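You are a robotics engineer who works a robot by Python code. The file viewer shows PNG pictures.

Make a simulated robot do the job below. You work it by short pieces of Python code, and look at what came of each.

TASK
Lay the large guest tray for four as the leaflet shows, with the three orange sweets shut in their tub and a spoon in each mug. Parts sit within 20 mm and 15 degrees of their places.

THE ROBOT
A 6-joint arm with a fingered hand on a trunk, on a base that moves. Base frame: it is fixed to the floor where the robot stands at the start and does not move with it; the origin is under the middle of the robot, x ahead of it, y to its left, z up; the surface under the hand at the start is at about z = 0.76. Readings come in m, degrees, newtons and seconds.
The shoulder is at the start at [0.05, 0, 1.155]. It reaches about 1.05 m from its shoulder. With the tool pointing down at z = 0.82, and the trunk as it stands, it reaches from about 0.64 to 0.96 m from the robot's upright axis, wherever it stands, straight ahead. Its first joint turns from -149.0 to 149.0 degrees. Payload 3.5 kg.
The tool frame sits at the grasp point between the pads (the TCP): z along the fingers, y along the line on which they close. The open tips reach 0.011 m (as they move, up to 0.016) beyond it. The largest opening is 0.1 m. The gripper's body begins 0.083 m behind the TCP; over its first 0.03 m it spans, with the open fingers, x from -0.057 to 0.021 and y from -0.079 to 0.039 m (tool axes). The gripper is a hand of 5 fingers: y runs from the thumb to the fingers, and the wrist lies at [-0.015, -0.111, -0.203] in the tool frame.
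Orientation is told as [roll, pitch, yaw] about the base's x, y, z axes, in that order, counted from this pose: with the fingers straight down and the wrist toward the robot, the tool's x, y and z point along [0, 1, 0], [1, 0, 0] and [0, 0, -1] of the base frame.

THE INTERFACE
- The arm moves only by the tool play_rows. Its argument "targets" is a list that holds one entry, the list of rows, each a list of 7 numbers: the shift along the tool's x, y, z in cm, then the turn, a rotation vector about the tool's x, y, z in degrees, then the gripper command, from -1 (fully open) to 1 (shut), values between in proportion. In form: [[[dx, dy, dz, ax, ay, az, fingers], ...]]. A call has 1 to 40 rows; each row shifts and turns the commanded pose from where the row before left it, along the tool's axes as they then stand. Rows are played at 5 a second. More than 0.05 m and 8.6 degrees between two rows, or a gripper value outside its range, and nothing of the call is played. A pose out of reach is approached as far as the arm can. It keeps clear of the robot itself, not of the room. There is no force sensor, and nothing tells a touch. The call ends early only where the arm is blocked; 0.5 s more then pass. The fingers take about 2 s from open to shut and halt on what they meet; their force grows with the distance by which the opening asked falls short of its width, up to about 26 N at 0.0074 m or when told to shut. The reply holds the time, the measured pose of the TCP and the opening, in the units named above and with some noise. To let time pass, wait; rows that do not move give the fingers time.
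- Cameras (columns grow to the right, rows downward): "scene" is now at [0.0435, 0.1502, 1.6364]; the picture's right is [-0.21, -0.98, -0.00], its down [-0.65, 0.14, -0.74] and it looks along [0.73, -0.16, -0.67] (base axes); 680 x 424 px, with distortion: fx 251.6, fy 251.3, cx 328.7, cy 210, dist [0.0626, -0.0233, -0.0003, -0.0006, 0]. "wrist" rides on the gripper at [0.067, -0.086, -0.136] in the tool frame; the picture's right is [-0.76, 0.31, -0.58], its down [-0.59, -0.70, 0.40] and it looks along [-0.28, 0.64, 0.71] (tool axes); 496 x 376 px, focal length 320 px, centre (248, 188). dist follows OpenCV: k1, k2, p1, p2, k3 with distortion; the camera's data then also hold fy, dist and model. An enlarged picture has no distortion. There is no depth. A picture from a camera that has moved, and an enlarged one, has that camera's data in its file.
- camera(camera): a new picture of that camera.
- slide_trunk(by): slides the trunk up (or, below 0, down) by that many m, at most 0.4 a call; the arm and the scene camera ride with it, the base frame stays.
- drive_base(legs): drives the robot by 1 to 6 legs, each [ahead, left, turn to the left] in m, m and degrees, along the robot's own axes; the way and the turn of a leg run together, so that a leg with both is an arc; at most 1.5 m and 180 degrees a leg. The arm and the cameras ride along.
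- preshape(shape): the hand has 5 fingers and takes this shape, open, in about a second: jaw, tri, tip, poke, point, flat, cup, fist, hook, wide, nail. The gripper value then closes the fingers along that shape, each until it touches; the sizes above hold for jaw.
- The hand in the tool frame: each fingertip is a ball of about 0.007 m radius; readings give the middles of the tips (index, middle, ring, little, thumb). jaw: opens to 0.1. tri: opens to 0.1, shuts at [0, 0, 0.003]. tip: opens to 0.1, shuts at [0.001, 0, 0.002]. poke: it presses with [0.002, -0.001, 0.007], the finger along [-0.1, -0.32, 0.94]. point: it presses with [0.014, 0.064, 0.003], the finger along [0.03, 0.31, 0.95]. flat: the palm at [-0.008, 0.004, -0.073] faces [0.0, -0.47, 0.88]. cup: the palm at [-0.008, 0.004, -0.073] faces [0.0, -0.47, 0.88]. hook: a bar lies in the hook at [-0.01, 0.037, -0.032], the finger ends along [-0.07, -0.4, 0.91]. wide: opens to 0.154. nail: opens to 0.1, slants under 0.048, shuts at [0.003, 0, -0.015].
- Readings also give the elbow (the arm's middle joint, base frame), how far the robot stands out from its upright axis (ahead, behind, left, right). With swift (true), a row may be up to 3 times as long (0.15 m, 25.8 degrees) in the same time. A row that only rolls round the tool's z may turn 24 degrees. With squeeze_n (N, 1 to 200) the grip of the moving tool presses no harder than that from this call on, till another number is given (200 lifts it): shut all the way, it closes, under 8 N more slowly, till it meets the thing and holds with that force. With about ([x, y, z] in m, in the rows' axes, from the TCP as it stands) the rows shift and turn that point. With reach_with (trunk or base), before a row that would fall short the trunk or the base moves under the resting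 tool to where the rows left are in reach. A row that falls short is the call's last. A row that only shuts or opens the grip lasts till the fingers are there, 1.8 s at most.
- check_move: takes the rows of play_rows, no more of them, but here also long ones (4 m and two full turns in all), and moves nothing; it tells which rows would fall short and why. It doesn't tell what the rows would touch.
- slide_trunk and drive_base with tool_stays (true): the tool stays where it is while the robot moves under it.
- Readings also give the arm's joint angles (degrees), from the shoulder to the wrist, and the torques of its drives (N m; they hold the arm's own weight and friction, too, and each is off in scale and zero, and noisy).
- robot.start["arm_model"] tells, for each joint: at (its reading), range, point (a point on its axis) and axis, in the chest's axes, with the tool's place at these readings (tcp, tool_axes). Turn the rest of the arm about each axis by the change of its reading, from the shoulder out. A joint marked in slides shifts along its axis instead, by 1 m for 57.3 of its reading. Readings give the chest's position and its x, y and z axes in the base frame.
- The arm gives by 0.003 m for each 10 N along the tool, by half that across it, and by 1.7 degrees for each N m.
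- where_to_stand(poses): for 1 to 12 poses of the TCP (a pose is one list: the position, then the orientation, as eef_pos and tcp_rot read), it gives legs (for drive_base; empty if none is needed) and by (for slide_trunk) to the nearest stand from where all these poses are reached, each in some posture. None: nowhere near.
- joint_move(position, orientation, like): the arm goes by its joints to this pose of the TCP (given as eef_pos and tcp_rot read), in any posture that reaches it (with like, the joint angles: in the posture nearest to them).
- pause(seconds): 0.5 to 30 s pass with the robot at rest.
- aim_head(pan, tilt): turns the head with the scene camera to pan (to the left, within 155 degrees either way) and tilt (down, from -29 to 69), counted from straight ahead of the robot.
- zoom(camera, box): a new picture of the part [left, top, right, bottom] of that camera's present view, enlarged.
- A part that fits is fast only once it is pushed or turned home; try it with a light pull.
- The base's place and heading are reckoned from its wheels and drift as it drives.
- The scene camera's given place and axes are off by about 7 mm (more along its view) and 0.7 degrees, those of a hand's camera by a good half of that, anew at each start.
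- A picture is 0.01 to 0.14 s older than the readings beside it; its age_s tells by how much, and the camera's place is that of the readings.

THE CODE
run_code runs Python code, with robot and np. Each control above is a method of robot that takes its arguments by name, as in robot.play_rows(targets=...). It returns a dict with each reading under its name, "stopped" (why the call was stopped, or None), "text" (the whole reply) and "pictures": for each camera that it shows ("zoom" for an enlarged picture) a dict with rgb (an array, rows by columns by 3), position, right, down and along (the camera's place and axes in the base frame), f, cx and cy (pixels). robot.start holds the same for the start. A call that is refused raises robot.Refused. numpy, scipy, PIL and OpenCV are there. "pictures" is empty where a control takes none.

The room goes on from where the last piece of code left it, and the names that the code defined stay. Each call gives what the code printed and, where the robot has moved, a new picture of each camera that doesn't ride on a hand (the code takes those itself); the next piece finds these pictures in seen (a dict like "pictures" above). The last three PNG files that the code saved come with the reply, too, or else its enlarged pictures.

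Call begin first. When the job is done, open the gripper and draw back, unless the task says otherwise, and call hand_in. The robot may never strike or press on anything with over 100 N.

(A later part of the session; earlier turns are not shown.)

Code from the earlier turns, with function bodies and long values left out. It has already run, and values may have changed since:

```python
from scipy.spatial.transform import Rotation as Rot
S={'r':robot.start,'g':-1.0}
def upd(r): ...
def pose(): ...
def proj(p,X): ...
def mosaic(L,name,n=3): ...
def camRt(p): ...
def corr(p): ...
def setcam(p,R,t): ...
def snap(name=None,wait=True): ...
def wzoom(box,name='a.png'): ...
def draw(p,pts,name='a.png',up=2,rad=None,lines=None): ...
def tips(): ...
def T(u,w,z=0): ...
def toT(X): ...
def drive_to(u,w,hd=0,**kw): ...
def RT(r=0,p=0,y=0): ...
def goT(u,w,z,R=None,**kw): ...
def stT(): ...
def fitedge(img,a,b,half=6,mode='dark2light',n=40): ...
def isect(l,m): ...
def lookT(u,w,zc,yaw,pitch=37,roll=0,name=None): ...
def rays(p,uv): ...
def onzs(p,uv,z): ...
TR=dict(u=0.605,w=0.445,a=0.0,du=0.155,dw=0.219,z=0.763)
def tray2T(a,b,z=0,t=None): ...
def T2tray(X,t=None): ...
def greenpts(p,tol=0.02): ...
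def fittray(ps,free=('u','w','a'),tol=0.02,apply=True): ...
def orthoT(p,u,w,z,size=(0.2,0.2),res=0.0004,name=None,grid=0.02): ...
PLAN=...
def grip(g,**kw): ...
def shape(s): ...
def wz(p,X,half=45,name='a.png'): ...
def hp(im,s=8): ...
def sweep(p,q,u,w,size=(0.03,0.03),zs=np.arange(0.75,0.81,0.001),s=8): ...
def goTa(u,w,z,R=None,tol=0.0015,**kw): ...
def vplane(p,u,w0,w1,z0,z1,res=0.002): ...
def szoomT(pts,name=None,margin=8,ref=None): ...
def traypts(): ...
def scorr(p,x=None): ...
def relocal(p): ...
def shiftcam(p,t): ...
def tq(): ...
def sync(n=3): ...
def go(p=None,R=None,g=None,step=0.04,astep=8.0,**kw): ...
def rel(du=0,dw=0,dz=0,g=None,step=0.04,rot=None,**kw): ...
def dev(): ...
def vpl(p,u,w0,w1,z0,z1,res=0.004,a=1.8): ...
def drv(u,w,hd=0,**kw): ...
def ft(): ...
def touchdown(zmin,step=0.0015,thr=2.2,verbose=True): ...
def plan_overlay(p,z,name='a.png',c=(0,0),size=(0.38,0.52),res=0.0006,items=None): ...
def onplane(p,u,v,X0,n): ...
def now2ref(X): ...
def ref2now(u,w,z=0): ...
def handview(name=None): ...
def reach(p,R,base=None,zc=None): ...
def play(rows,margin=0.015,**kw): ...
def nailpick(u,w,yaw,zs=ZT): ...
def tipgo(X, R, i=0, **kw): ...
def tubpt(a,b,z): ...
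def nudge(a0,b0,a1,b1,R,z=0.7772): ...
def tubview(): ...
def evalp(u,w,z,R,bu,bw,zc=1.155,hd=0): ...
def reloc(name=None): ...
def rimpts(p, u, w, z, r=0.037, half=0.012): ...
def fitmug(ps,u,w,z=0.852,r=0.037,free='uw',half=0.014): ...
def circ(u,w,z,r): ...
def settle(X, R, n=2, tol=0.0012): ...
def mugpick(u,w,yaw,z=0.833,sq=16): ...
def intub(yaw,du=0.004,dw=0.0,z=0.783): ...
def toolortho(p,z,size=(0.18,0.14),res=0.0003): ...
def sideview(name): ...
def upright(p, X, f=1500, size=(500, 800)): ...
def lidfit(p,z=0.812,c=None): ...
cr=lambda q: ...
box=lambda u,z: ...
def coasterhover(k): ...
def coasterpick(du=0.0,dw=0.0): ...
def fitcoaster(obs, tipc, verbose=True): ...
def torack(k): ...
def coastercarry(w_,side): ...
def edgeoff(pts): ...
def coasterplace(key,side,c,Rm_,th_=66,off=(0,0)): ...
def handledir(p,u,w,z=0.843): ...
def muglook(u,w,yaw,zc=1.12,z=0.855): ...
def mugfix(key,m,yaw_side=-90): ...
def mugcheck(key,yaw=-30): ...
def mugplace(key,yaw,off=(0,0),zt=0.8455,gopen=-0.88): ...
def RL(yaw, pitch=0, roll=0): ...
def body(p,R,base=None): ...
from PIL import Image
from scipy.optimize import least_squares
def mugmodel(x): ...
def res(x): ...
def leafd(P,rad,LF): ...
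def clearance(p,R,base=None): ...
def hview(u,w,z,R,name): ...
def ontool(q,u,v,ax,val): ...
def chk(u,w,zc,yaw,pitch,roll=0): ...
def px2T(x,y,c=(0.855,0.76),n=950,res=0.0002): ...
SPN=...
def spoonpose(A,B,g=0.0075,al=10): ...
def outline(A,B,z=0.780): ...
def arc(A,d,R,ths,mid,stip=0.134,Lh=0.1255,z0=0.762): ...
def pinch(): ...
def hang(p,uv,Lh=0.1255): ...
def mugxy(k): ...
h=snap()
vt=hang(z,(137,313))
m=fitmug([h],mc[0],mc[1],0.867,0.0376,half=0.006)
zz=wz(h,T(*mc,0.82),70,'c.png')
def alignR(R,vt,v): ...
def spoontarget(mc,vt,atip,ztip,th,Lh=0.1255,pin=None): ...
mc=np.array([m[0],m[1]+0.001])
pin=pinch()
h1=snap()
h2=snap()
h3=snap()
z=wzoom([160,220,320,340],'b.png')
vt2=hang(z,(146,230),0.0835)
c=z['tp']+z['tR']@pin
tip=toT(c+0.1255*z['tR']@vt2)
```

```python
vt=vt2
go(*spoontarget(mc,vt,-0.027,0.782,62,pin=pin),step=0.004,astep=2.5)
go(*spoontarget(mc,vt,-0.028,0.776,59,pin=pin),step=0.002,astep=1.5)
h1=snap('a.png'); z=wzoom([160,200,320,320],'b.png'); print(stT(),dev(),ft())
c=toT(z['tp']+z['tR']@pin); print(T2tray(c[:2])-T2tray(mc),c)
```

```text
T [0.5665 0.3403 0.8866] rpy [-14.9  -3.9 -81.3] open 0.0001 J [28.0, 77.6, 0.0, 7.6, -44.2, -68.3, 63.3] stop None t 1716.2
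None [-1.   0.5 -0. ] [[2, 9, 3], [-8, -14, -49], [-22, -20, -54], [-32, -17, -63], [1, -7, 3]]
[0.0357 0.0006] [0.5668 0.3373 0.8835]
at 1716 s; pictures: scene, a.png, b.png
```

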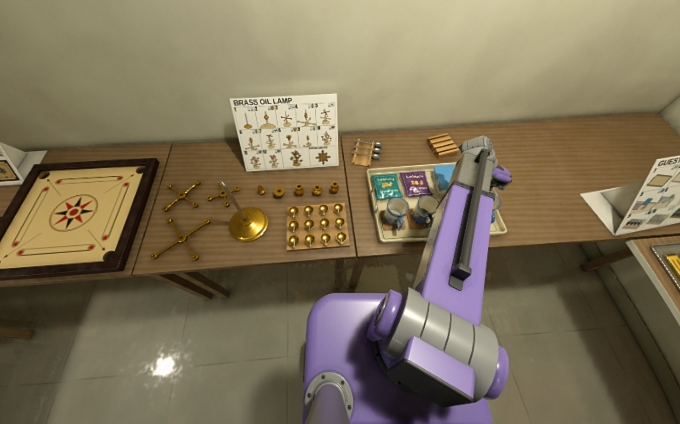

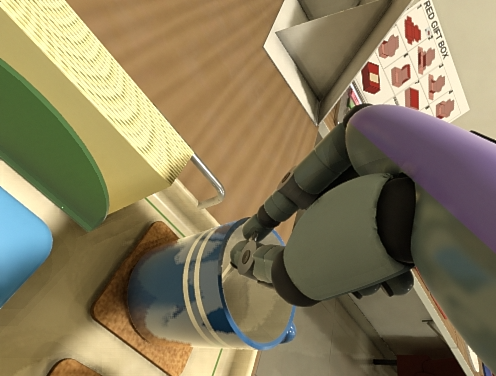

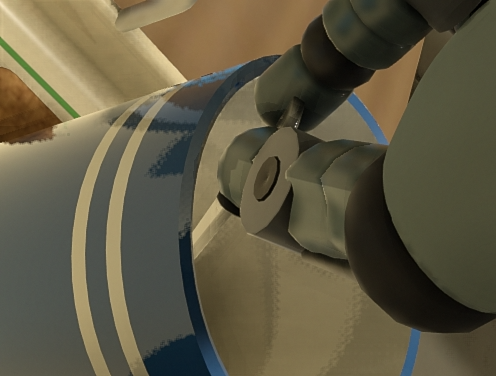

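```python
upd(robot.pause(seconds=0.5)); print(ft(),S['r']['opening'])
z=wzoom([210,210,300,278],'b.png'); draw(z,tips()[[0,4]],'a.png',2,rad=0.007);
```

```text
[[2, 9, 3], [-8, -14, -49], [-22, -20, -54], [-32, -17, -63], [1, -6, 3]] 0.0001
at 1717 s; pictures: scene, b.png, a.png
```

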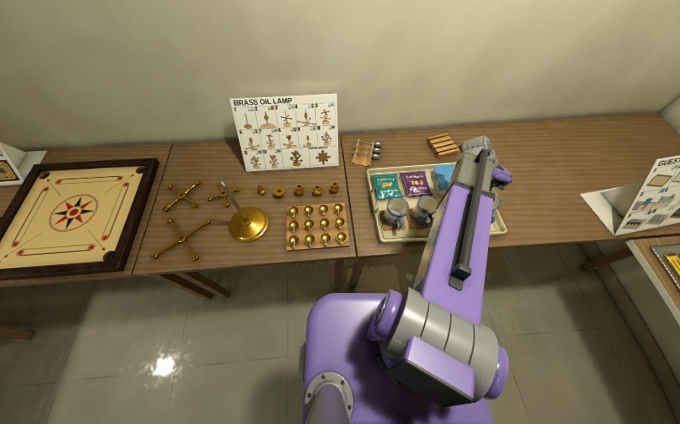

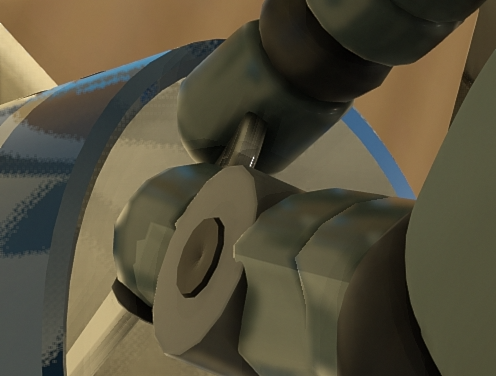

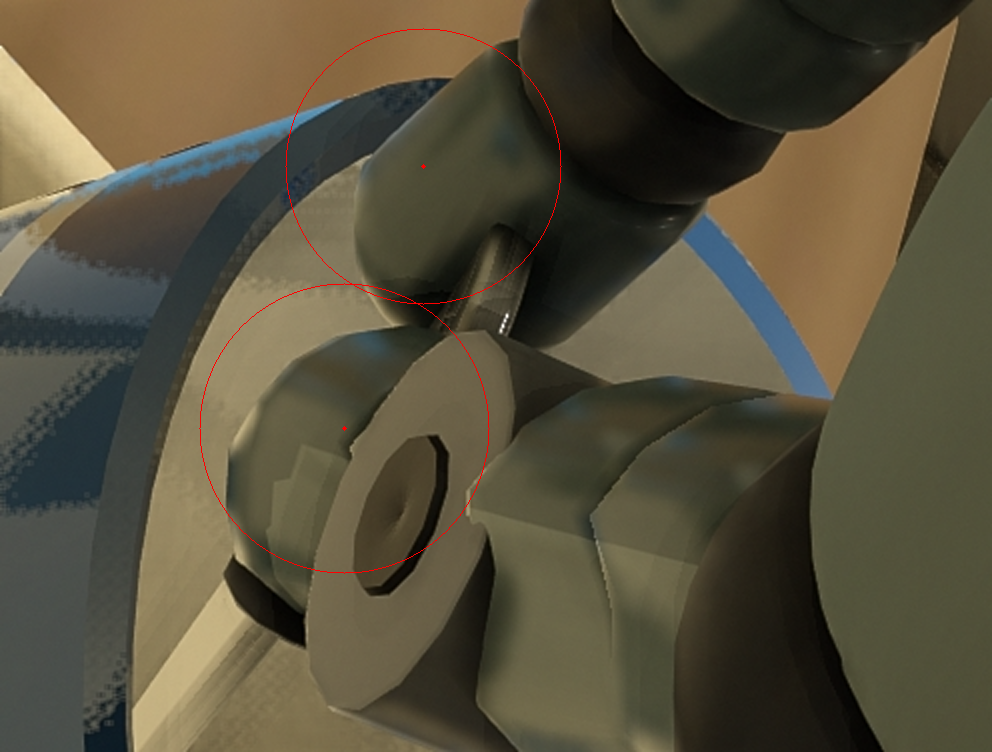

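```python
play([[0,0,0,0,0.001,0,float(g)] for g in np.linspace(0.95,0.5,10)]); upd(robot.pause(seconds=0.5)); print(ft(),S['r']['opening'])
h1=snap(); z1=wzoom([160,200,320,320],'b.png')
rel(dz=0.03,step=0.005); rel(dz=0.05,step=0.02)
h2=snap('a.png')
```

```text
[[0, 20, 5], [-9, -11, -32], [-23, -17, -42], [-33, -16, -49], [0, -21, 3]] 0.0259
at 1724 s; pictures: scene, b.png, a.png
```

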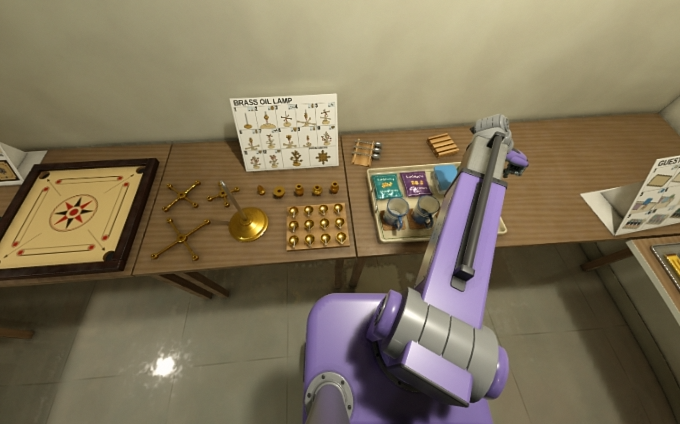

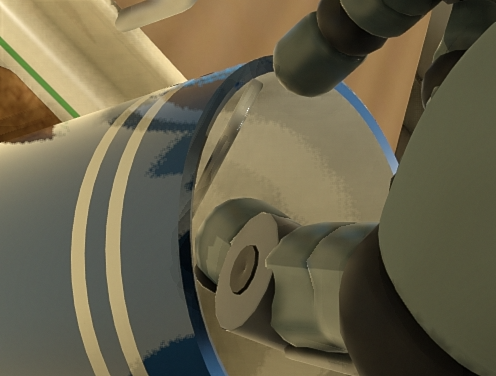

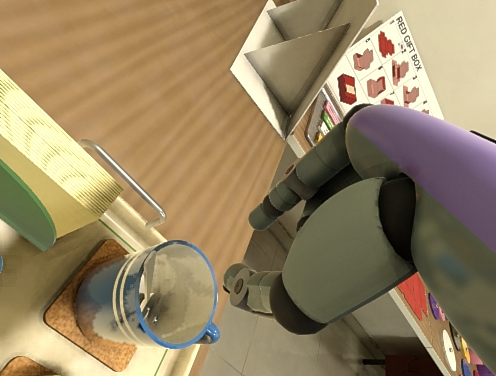

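```python
goT(0.60,0.34,1.0,RL(-50,10,0))
h=lookT(mc[0]+0.01,mc[1],1.13,-30,37); z=wz(h,T(*mc,0.85),75,'b.png')
m=fitmug([h],mc[0],mc[1],0.867,0.0376,half=0.006); print(T2tray(np.array(m[:2]))-PLAN['c4'])
orthoT(z,mc[0],mc[1],0.875,(0.14,0.12),0.0002,'a.png',0.02);
```

```text
mug [0.5315 0.3327 0.867  0.0376] [85] med 0.00055
[-0.0009  0.0018]
at 1728 s; pictures: scene, b.png, a.png
```

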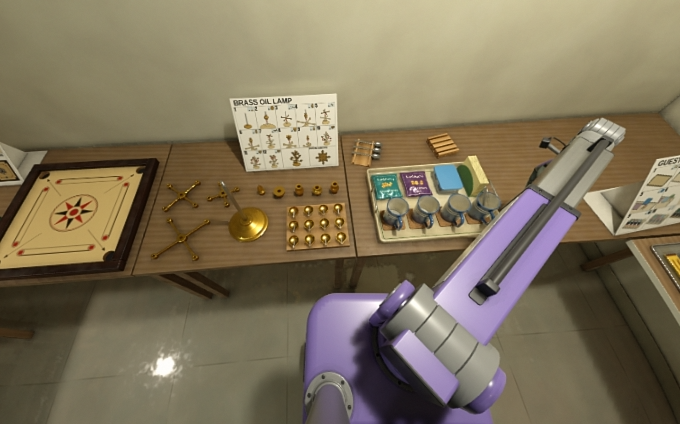

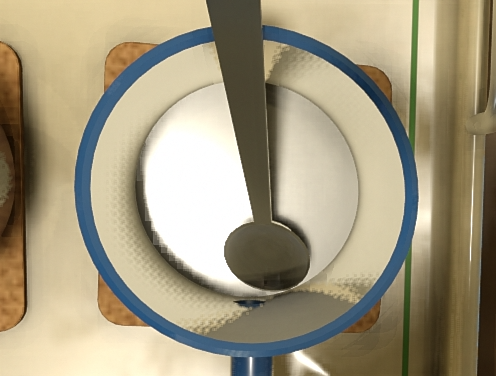

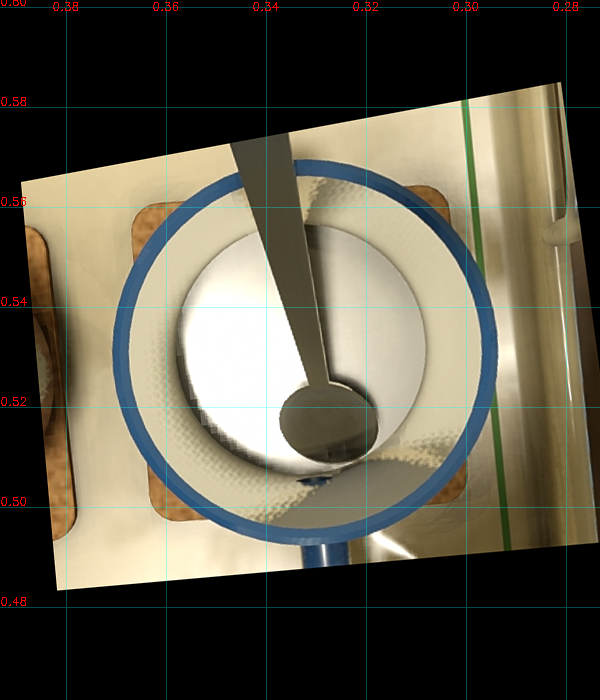

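```python
goT(0.66,0.50,1.0,RL(-20,10,0),squeeze_n=200)
grip(0.3); grip(0.58); upd(robot.pause(seconds=0.5)); print(ft())
mid=np.array([0.0006,0.001,0.0033]); S['tipoff']=mid
def sphover(A,B,al,g=0.0085):
    G,Rp,d=spoonpose(A,B,g,al)
    tipgo([G[0]-0.02,G[1]-0.04,0.90],Rp,step=0.03); tipgo([*G,0.85],Rp,step=0.02); tipgo([*G,0.805],Rp,step=0.012); settle(T(*G,0.80)-Rp@mid,Rp)
    H=snap(); Hz=wz(H,T(*G,0.785),50,'c.png')
    a=draw(H,tips()[[0,4]],None,1,rad=0.007,lines=[outline(A,B,0.7785)]); b=draw(Hz,tips()[[0,4]],None,1,rad=0.007,lines=[outline(A,B,0.7785)])
    Image.fromarray(np.hstack([a,b])).save('c.png'); print(dev(),ft(),clearance(*pose())); return G,Rp,d
A,B=SPN[1][0]+[0,0.0007],SPN[1][1]+[0,0.0007]
G,Rp,d=sphover(A,B,5)
```

```text
[[0, 18, 4], [-9, -12, -32], [-24, -16, -41], [-34, -16, -49], [0, -18, 2]]
[ 0.6 -0.8 -0.1] [[0, 18, 4], [-9, -12, -32], [-24, -16, -41], [-34, -16, -49], [0, -18, 2]] (0.039, 0.077)
at 1742 s; pictures: scene, c.png
```

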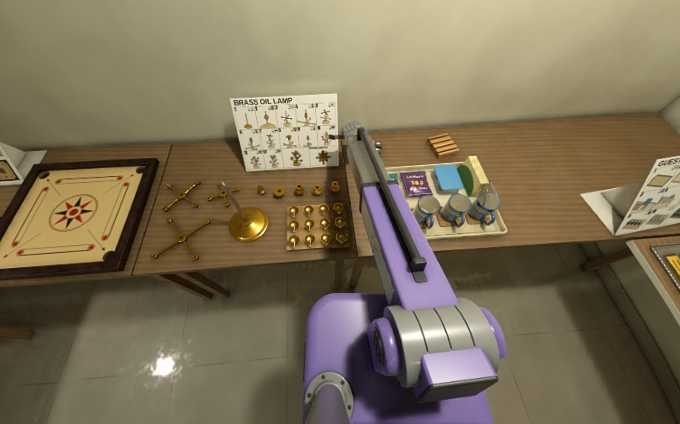

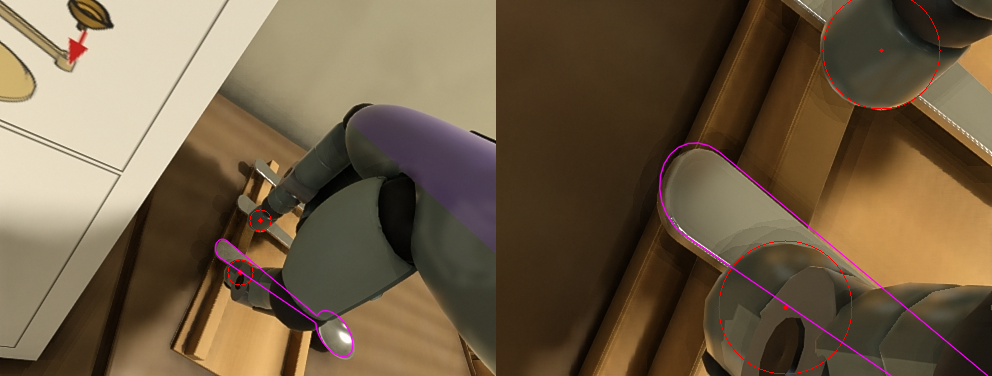

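```python
def sppick(A,G,Rp,d,sq=10,zg=0.7772,margin=0.015):
    tipgo([*G,0.790],Rp,step=0.004,margin=margin); settle(T(*G,0.789)-Rp@mid,Rp,tol=0.0007)
    tipgo([*G,zg],Rp,step=0.003,margin=margin); upd(robot.pause(seconds=0.5)); print(dev(),tq()[1],toT(tips()[[0,4]]))
    h=snap(); a=wz(h,T(*G,0.777),60,'c.png')
    play([[0,0,0,0,0,0,1.0]],squeeze_n=sq,margin=margin); h=snap(); b=wz(h,T(*G,0.777),60,'c.png'); print(ft(),S['r']['opening'])
    F=np.array(S['r']['fingertips']); gap=np.linalg.norm(F[0]-F[4])-0.014; print('gap',gap)
    mosaic([a,b],'b.png',2)
    if gap<0.005: return False
    rel(dz=0.008,step=0.002,margin=margin); rel(dz=0.012,step=0.003,margin=margin)
    arc(A,d,Rp,np.arange(20,72,3),mid); h2=snap(); rel(dz=0.04,step=0.006); h3=snap(); print(ft(),S['r']['opening'])
    mosaic([h2,h3],'a.png',2); return True
print(sppick(A,G,Rp,d))
```

```text
[ 0.3  2.1 -0.3] 16.77 [[0.8642 0.8109 0.7764]
 [0.8295 0.8192 0.7777]]
[[1, 12, 3], [-10, -14, -37], [-22, -17, -45], [-32, -18, -56], [0, -10, 3]] 0.0062
gap 0.007630071659613153
[[1, 12, 3], [-8, -16, -49], [-23, -20, -54], [-32, -17, -63], [1, -10, 2]] 0.0055
True
at 1760 s; pictures: scene, c.png, b.png, a.png
```

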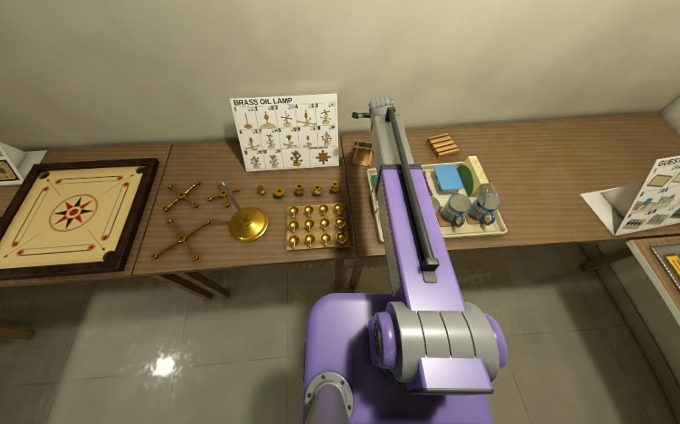

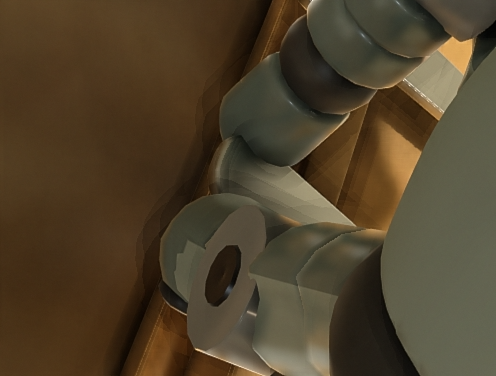

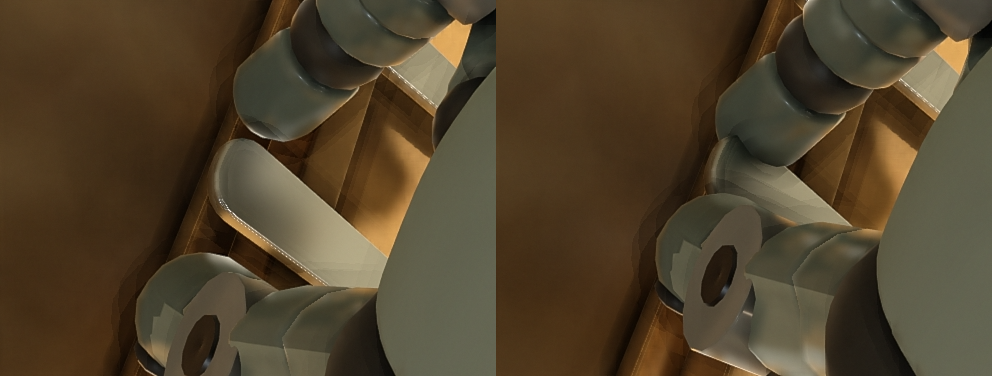

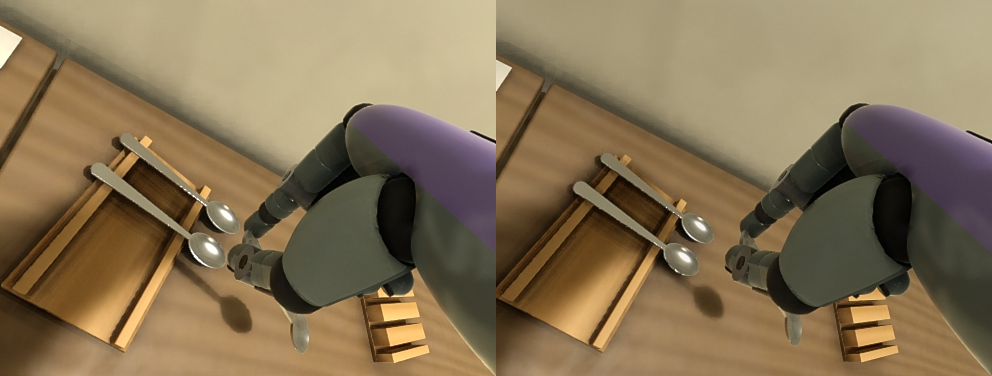

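```python
h=snap(wait=False); z=wzoom([220,250,380,370],'b.png')
vt=hang(h,(299,345))
rel(dz=0.09,step=0.015)
goT(0.74,0.60,1.03,RL(-40,0,30),step=0.015,astep=4)
h=snap('a.png'); print(stT(),ft())
for b in [(0,0.74),(-0.08,0.74)]:
    for k in ['c3','c2','c1']:
        X=mugxy(k); print(b,k,[evalp(X[0]+0.03,X[1],zz,RL(TR['a']-90,0,30),*b,1.212)[0] for zz in (0.88,1.02)])
```

```text
tip [0.8008 0.6249 0.8615] dir tool [-0.84   -0.0401  0.5412] in-hand angle 32.8 theta 28.1
T [0.7401 0.6014 1.0285] rpy [ 30.1   0.2 -40.2] open 0.0055 J [17.4, 88.6, 0.0, 4.2, 10.8, -43.4, 29.1] stop None t 1765.9
None [[1, 12, 3], [-8, -16, -49], [-23, -20, -54], [-32, -17, -63], [1, -10, 2]]
(0, 0.74) c3 [(0.456, 29.5), (0.427, 45.3)]
(0, 0.74) c2 [(0.413, 36.8), (0.38, 52.0)]
(0, 0.74) c1 [(0.395, 48.3), (0.36, 62.6)]
(-0.08, 0.74) c3 [(0.524, 34.2), (0.499, 47.5)]
(-0.08, 0.74) c2 [(0.486, 40.9), (0.458, 53.8)]
(-0.08, 0.74) c1 [(0.469, 50.3), (0.44, 62.6)]
at 1766 s; pictures: scene, b.png, a.png
```

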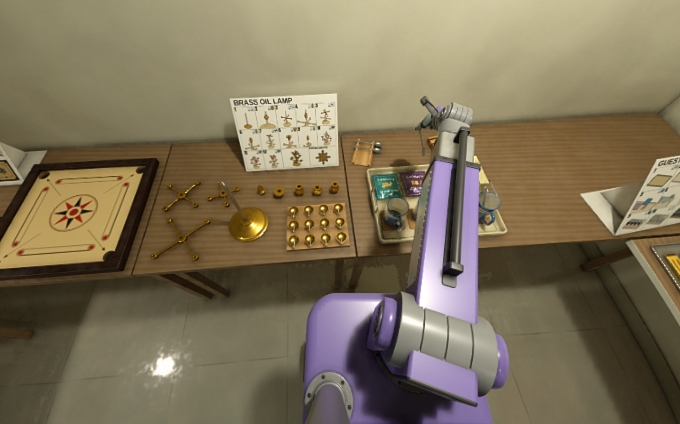

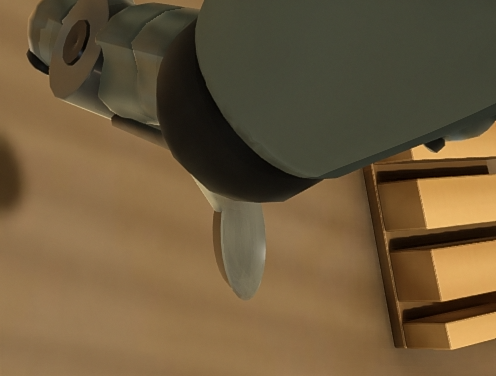

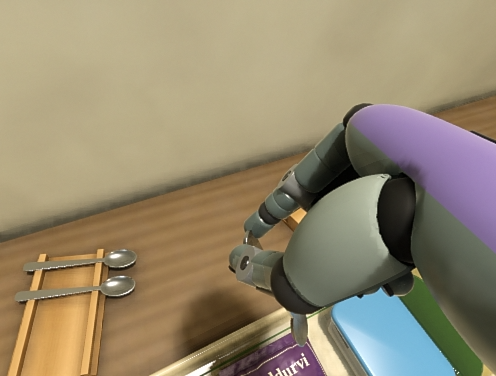

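```python
r=drv(-0.11,0.72,0)
goT(0.62,0.36,1.04,RL(-50,0,30),step=0.015,astep=4)
q=reloc('z.png')
mc=mugxy('c3')
goT(mc[0]+0.035,mc[1],1.02,RL(TR['a']-90,0,32),step=0.015,astep=4)
h=snap(); draw(h,None,'a.png',2,lines=[circ(*mc,0.867,0.0376)]); z=wzoom([250,285,350,361],'b.png'); print(stT(),ft())
```

```text
base T [-0.1079  0.7241] 0.6000000000000014 None
{'u': 0.59, 'w': 0.5062, 'a': 5.6287, 'du': 0.1539, 'dw': 0.2191, 'z': 0.7681} far/near/left/right [110 927 297   0] med 0.00064
T [0.5547 0.44   1.0217] rpy [ 32.2  -0.1 -84.5] open 0.0067 J [21.5, 87.1, 0.0, 1.9, -29.2, -47.1, 87.3] stop None t 1774.5
None [[1, 13, 3], [-8, -16, -49], [-23, -20, -54], [-32, -17, -63], [1, -8, 3]]
at 1774 s; pictures: scene, z.png, a.png, b.png
```

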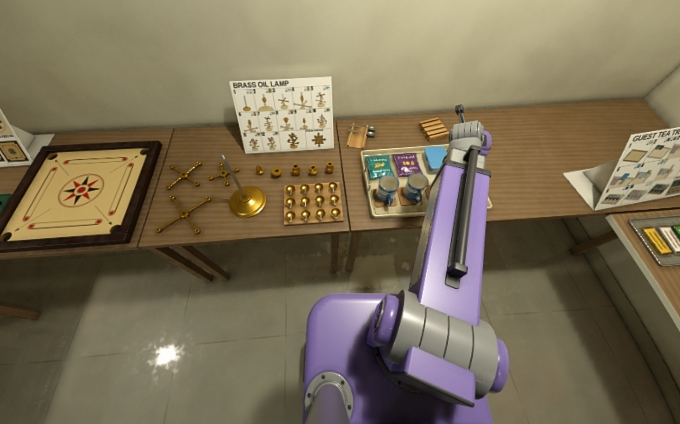

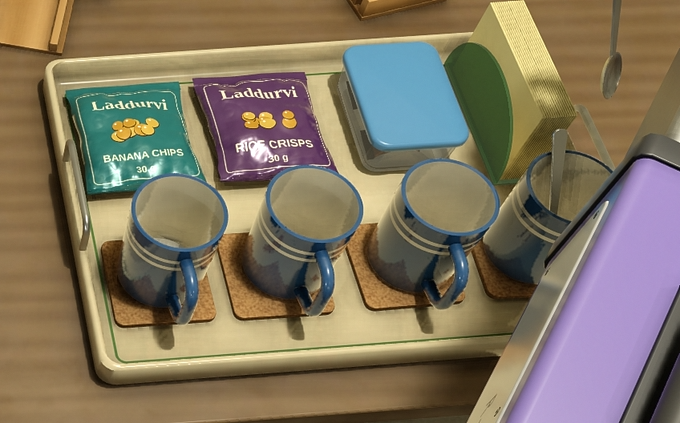

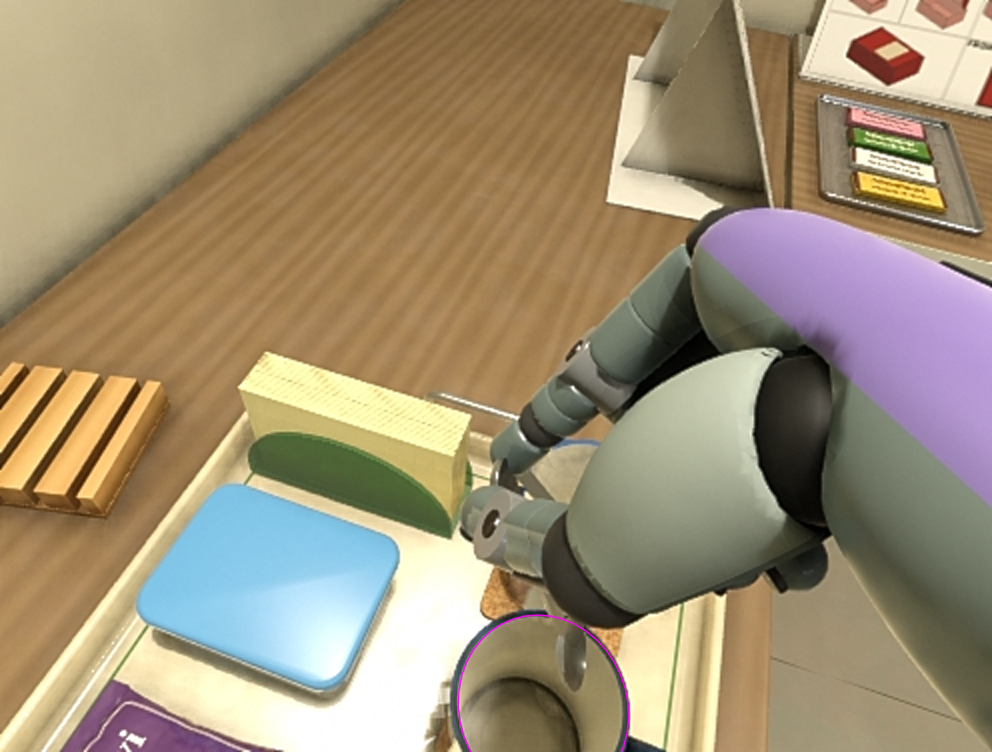

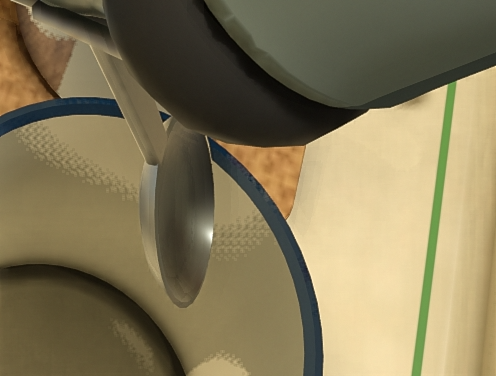

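```python
def spframe(x):
    # x: in-hand angle, lateral angle, roll (deg) -> d (to the bowl), n (hollow side), in tool axes
    a,l,r=np.radians(x[:3])
    d=np.array([-np.cos(a)*np.cos(l),np.sin(l),np.sin(a)*np.cos(l)]); n=np.array([-np.sin(a),0,-np.cos(a)])
    n=Rot.from_rotvec(d*r).apply(n); return d,n
def sprim(p,x,pin,N=360):
    d,n=spframe(x); t=np.linspace(0,2*np.pi,N)[:,None]; Lh=x[3]
    P=pin+(Lh-0.021+0.021*np.cos(t))*d+0.013*np.sin(t)*np.cross(n,d)+0.0015*n
    return p['tp']+P@p['tR'].T
def spfit(p,pts,x0,pin):
    pts=np.array(pts,float)
    f=lambda x:np.r_[np.linalg.norm(proj(p,sprim(p,x,pin,2000))[None]-pts[:,None],axis=2).min(1),(x[3]-0.1255)/0.001]
    s=least_squares(f,x0,x_scale=[1,1,3,0.001],diff_step=None,jac='3-point'); print(s.x,np.round(s.fun,1))
    d,n=spframe(s.x); draw(p,None,'a.png',1,lines=[sprim(p,s.x,pin),[p['tp']+p['tR']@pin,p['tp']+p['tR']@(pin+0.0835*d)]]); return s.x
pin=pinch(); vt=hang(z,(185,307))
x=spfit(z,[(185,307),(172,298),(160,265),(156,220),(158,175),(167,135),(198,290),(209,255),(214,210),(213,170),(206,138)],[np.degrees(np.arctan2(vt[2],-vt[0])),np.degrees(np.arcsin(vt[1])),1,0.1255],pin)
m=fitmug([h],mc[0],mc[1],0.867,0.0376,half=0.006); print(mc)
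```

```text
tip [0.5104 0.4442 0.9035] dir tool [-0.805  -0.091   0.5863] in-hand angle 36.1 theta 67.7
[36.4991 -0.6831 -1.412   0.1316] [0.4 0.6 0.4 1.3 2.5 4.4 3.1 1.9 0.6 0.5 0.6 6.1]
mug [0.5211 0.4405 0.867  0.0376] [15] med 0.00027
[0.5196 0.4405]
at 1774 s; pictures: a.png
```

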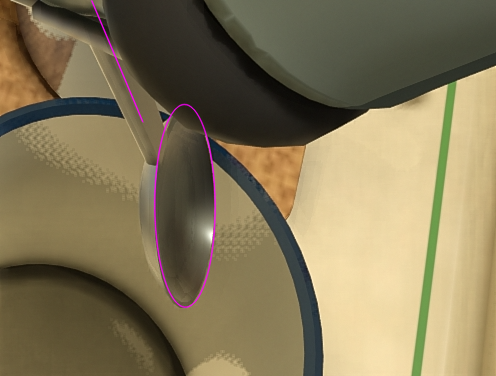

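```python
mc=(mc+np.array(m[:2]))/2
vt=spframe([36.5,-1.2,0])[0]
go(*spoontarget(mc,vt,-0.018,0.89,68,pin=pin),step=0.005,astep=2)
settle(*spoontarget(mc,vt,-0.018,0.885,68,pin=pin),n=1); h1=snap()
go(*spoontarget(mc,vt,-0.020,0.83,67,pin=pin),step=0.006); h2=snap()
go(*spoontarget(mc,vt,-0.023,0.795,64,pin=pin),step=0.005); h3=snap(); print(stT(),dev(),ft())
z=wzoom([200,220,360,340],'b.png')
def ov(p,x): 
    d,n=spframe(x); return draw(p,None,None,1,lines=[sprim(p,x,pin),[p['tp']+p['tR']@pin,p['tp']+p['tR']@(pin+0.0835*d)],circ(*mc,0.867,0.0376)])
Image.fromarray(np.hstack([ov(p,[36.5,-1.2,0,0.1255]) for p in (h1,h2,z)])).save('a.png')
```

```text
T [0.5492 0.4464 0.9093] rpy [ 27.7  -1.2 -83.9] open 0.0152 J [20.3, 75.8, 0.0, 3.0, -37.2, -41.3, 94.6] stop None t 1783.6
None [-0.3  0.1 -0.7] [[1, 14, 3], [-8, -16, -49], [-23, -20, -54], [-32, -17, -63], [0, -8, 2]]
at 1784 s; pictures: scene, b.png, a.png
```

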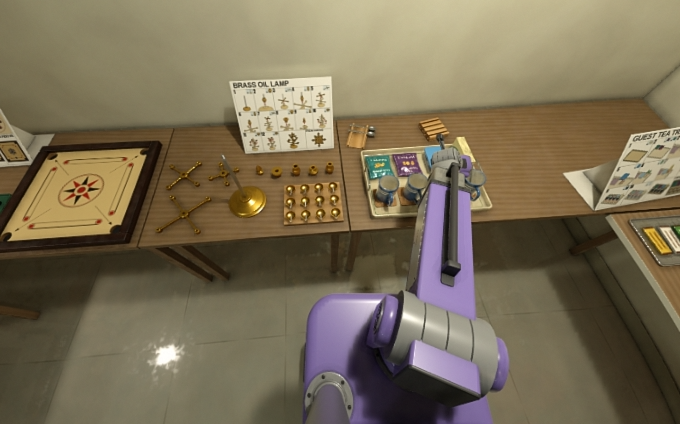

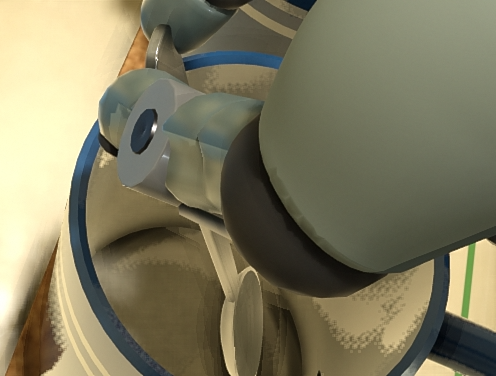

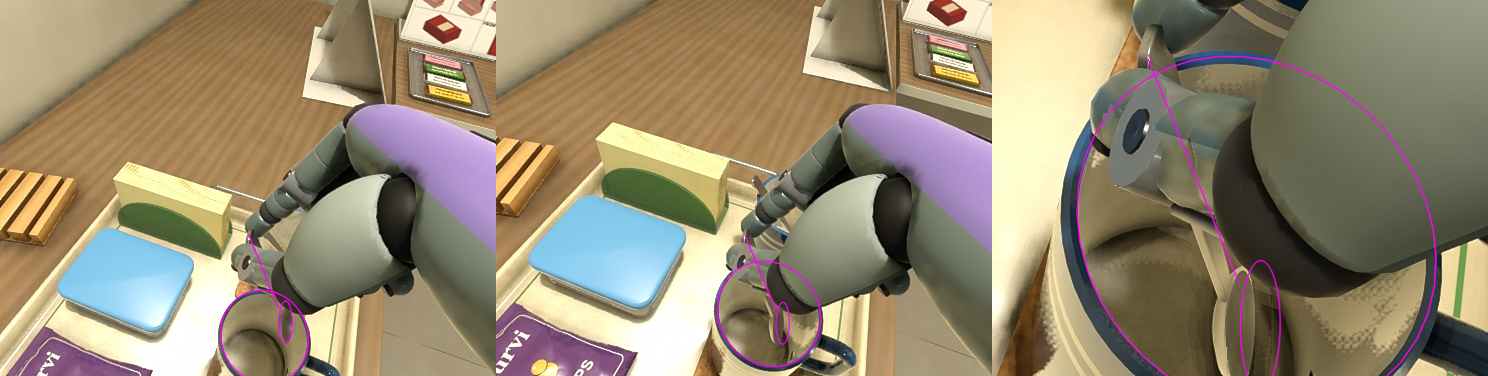

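```python
vt=spframe([40,-1.2,0])[0]; pin=pinch()
go(*spoontarget(mc,vt,-0.029,0.784,59,pin=pin),step=0.004,astep=2.5)
go(*spoontarget(mc,vt,-0.030,0.779,57,pin=pin),step=0.002,astep=1.5)
h1=snap(wait=False); print(stT(),dev(),ft())
play([[0,0,0,0,0.001,0,float(g)] for g in np.linspace(0.85,0.55,8)]); upd(robot.pause(seconds=0.5)); print(ft(),S['r']['opening'])
h2=snap(wait=False)
rel(dz=0.03,step=0.005); rel(dz=0.05,step=0.02); h3=snap(); mosaic([h1,h2,h3],'c.png',3)
def spooncheck(k):
    mc=mugxy(k)
    h=lookT(mc[0]+0.012,mc[1],1.15,-30,37); z=wz(h,T(mc[0]+0.01,mc[1],0.86),85,'b.png')
    m=fitmug([h],mc[0],mc[1],0.867,0.0376,half=0.006); print(k,'mug off',T2tray(np.array(m[:2]))-PLAN[k])
    ah=np.array([np.cos(np.radians(TR['a'])),np.sin(np.radians(TR['a']))]); c=np.array(m[:2])
    return z,draw(z,None,'a.png',2,lines=[[T(*(c-0.031*ah),0.779),T(*(c+0.049*ah),0.886)]])
goT(mc[0]+0.07,mc[1],1.01,RL(-50,10,10),squeeze_n=200)
z,_=spooncheck('c3')
```

```text
T [0.5564 0.446  0.8867] rpy [ 17.3  -1.1 -83.8] open 0.014 J [18.5, 76.1, 0.0, 5.1, -37.2, -50.7, 89.5] stop None t 1786.5
None [-0.9 -1.5  0.1] [[2, 15, 3], [-8, -16, -49], [-23, -20, -54], [-32, -17, -63], [1, -8, 3]]
[[0, 19, 5], [-9, -12, -32], [-23, -16, -41], [-33, -15, -48], [0, -18, 3]] 0.0222
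mug [0.5214 0.4398 0.867  0.0376] [79] med 0.00052
c3 mug off [-0.0011 -0.0045]
at 1797 s; pictures: scene, c.png, b.png, a.png
```

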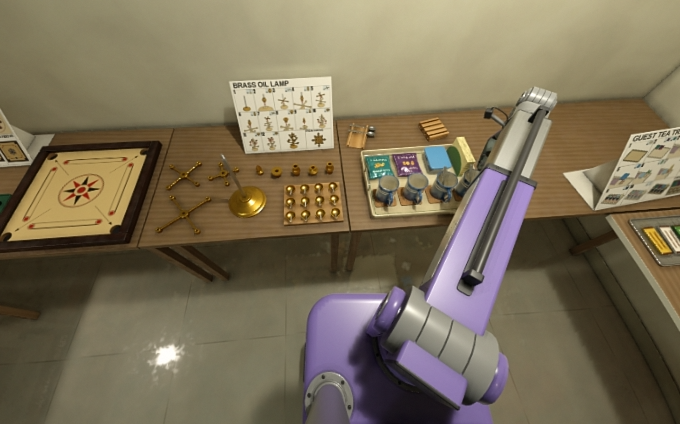

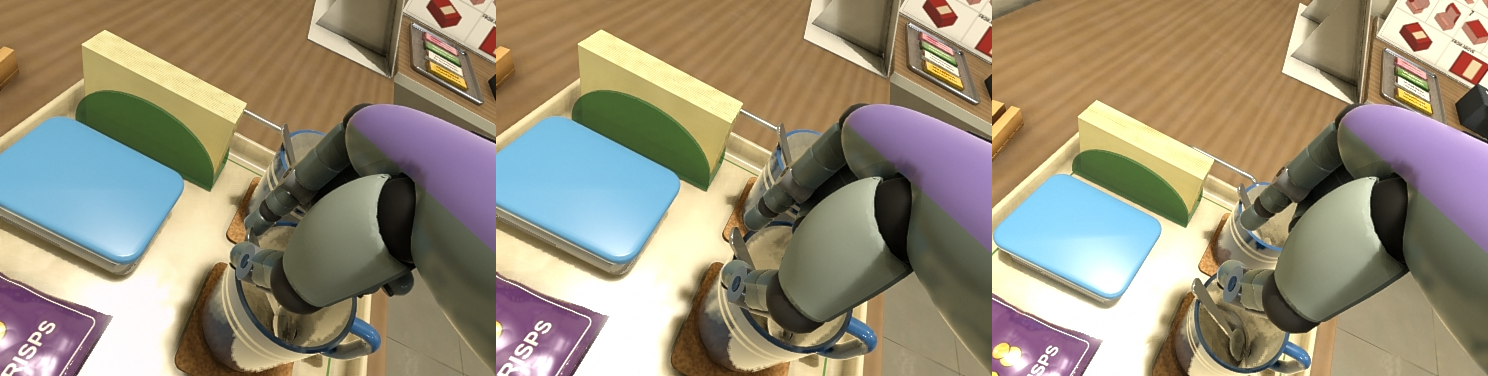

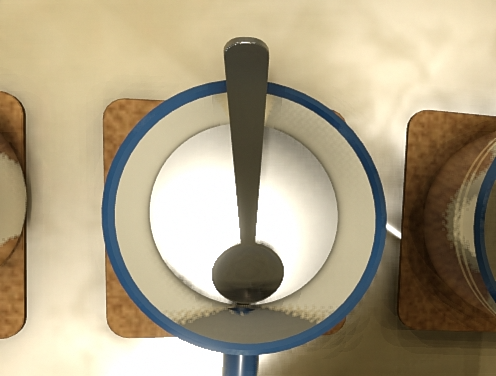

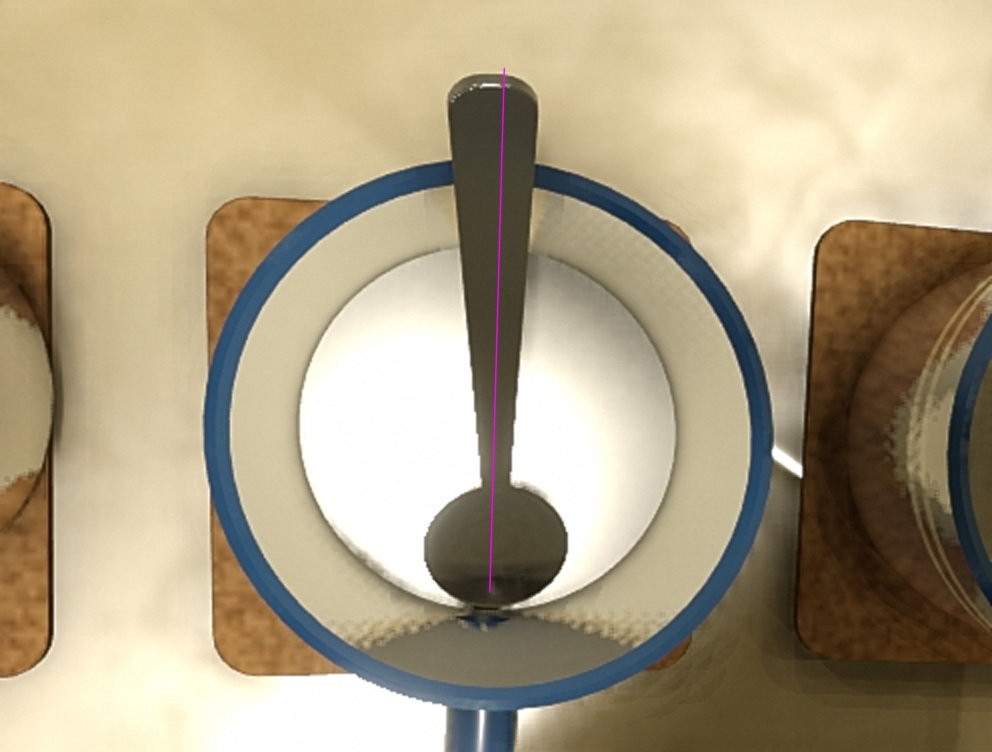

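```python
TRold=dict(TR)
SPT=[[T2tray(np.array(a)+[0,0.0007],dict(u=0.5899,w=0.5043,a=5.5333)) for a in s] for s in SPN]
goT(0.56,0.33,1.05,RL(-20,10,0))
r=drv(0.01,0.74,0)
goT(0.68,0.30,1.05,RL(0,0,0))
q=reloc('z.png')
goT(0.76,0.62,1.0,RL(-25,20,0))
V1=lookT(0.87,0.765,1.01,-30,37)
SPN2=[[tray2T(*a)[:2] for a in s] for s in SPT]
z=wzoom([60,20,300,202],'b.png')
draw(z,None,'a.png',2,lines=[outline(*s,0.7785) for s in SPN2]);
```

```text
base T [0.0154 0.7376] 1.1000000000000014 None
{'u': 0.5903, 'w': 0.5076, 'a': 5.7624, 'du': 0.1539, 'dw': 0.2191, 'z': 0.7681} far/near/left/right [105 958 284   0] med 0.00075
at 1807 s; pictures: scene, z.png, b.png, a.png
```

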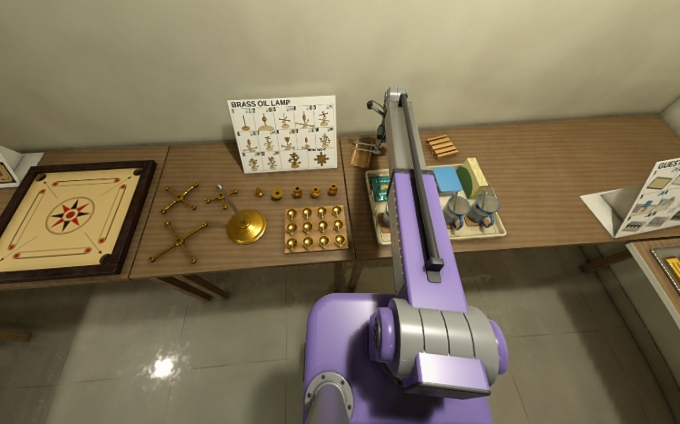

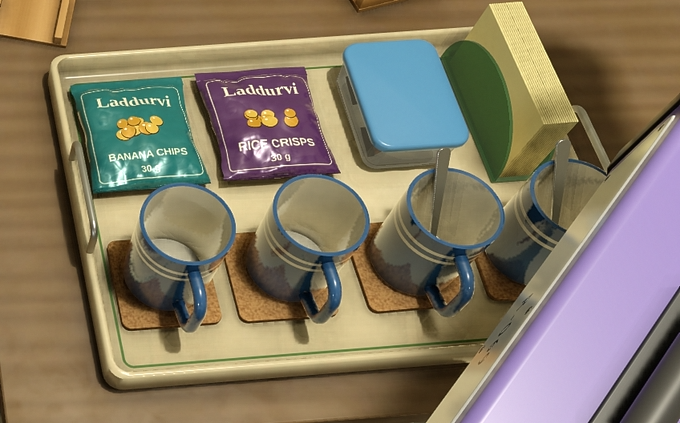

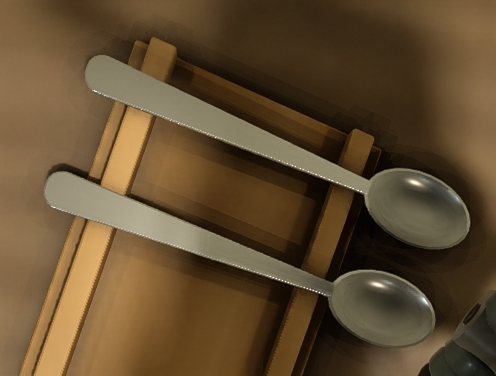

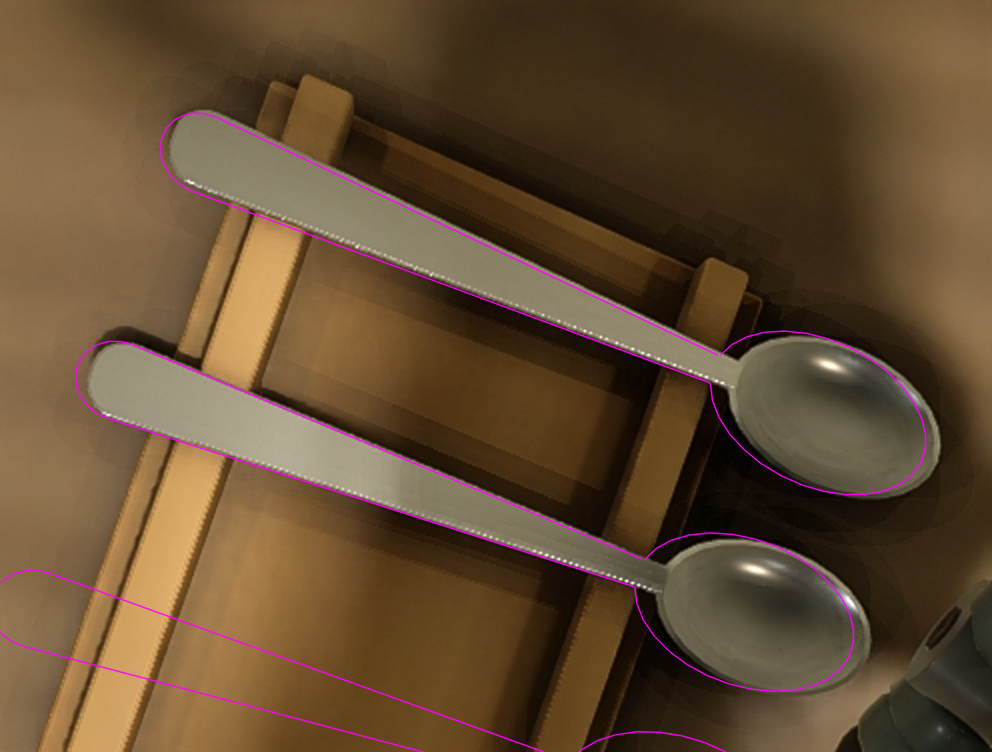

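```python
grip(0.3); grip(0.58)
A,B=SPN2[2]; d=(B-A)/np.linalg.norm(B-A); A=A+0.001*d; B=B+0.001*d
G,Rp,d=sphover(A,B,0)
```

```text
[ 0.4 -0.3  1. ] [[0, 17, 4], [-9, -12, -32], [-24, -16, -41], [-34, -16, -48], [0, -18, 3]] (0.045, 0.043)
at 1822 s; pictures: scene, c.png
```

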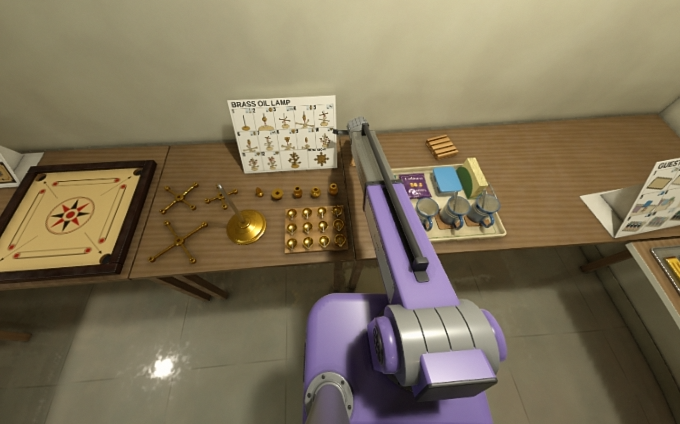

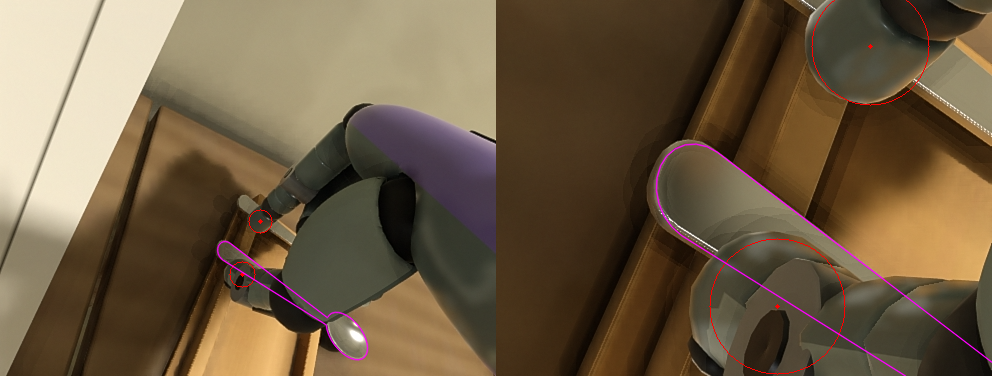

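```python
print(sppick(A,G,Rp,d))
```

```text
[-0.5  0.7  6.9] 7.38 [[0.8983 0.8045 0.7828]
 [0.8638 0.8109 0.7841]]
[[2, 7, 2], [-9, -11, -32], [-25, -17, -42], [-33, -16, -49], [2, -7, 3]] 0.0
gap 7.302383995706763e-05
False
at 1832 s; pictures: scene, c.png, b.png
```

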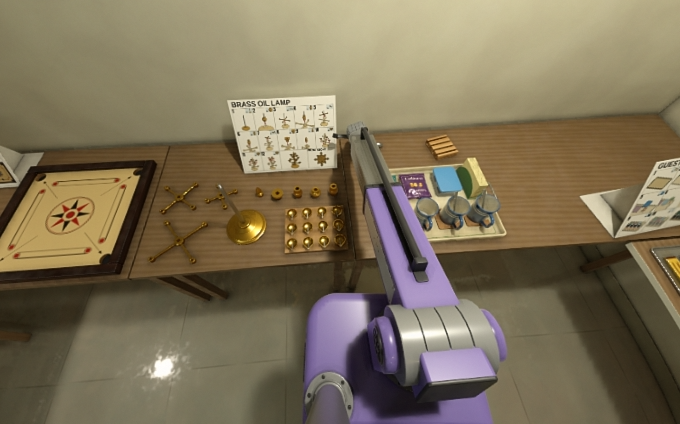

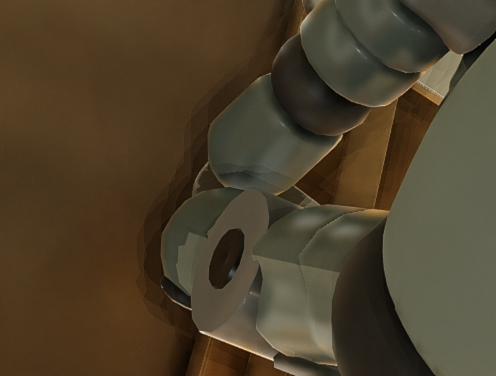

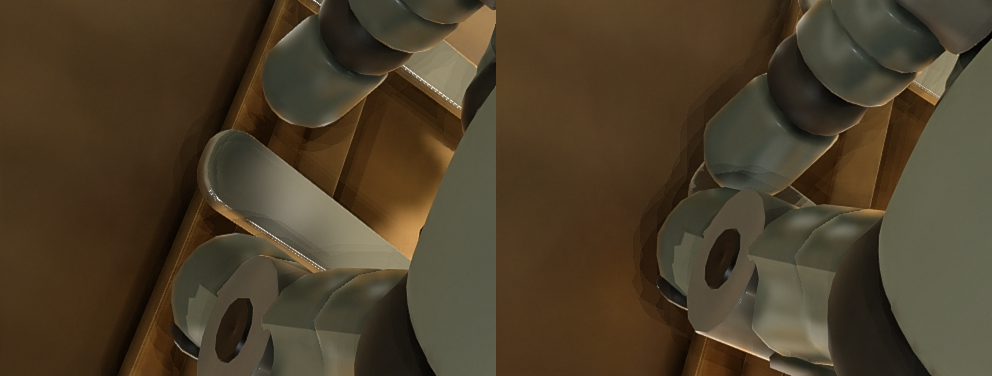

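```python
rel(dz=0.012,step=0.004); rel(dz=0.011,step=0.004); print(dev(),tq()[1])
grip(0.58,squeeze_n=200); upd(robot.pause(seconds=0.5))
H=snap(); Hz=wz(H,T(*G,0.785),50,'c.png')
a=draw(H,tips()[[0,4]],None,1,rad=0.007,lines=[outline(A,B,0.7785),outline(*SPN2[3],0.7785)]); b=draw(Hz,tips()[[0,4]],None,1,rad=0.007,lines=[outline(A,B,0.7785)])
Image.fromarray(np.hstack([a,b])).save('c.png'); print(dev(),ft(),A,G)
ims=[orthoT(Hz,0.88,0.805,z,(0.06,0.05),0.0001,None,0.01) for z in (0.7785,0.776)]+[orthoT(V1,0.88,0.805,0.777,(0.06,0.05),0.0001,None,0.01)]
Image.fromarray(np.hstack(ims)).save('b.png')
```

```text
[0.4 0.7 0.8] 17.23
[0.4 0.8 0.7] [[1, 18, 4], [-9, -11, -33], [-24, -15, -40], [-33, -16, -48], [0, -19, 3]] [0.8851 0.8164] [0.8834 0.8081]
at 1837 s; pictures: scene, c.png, b.png
```

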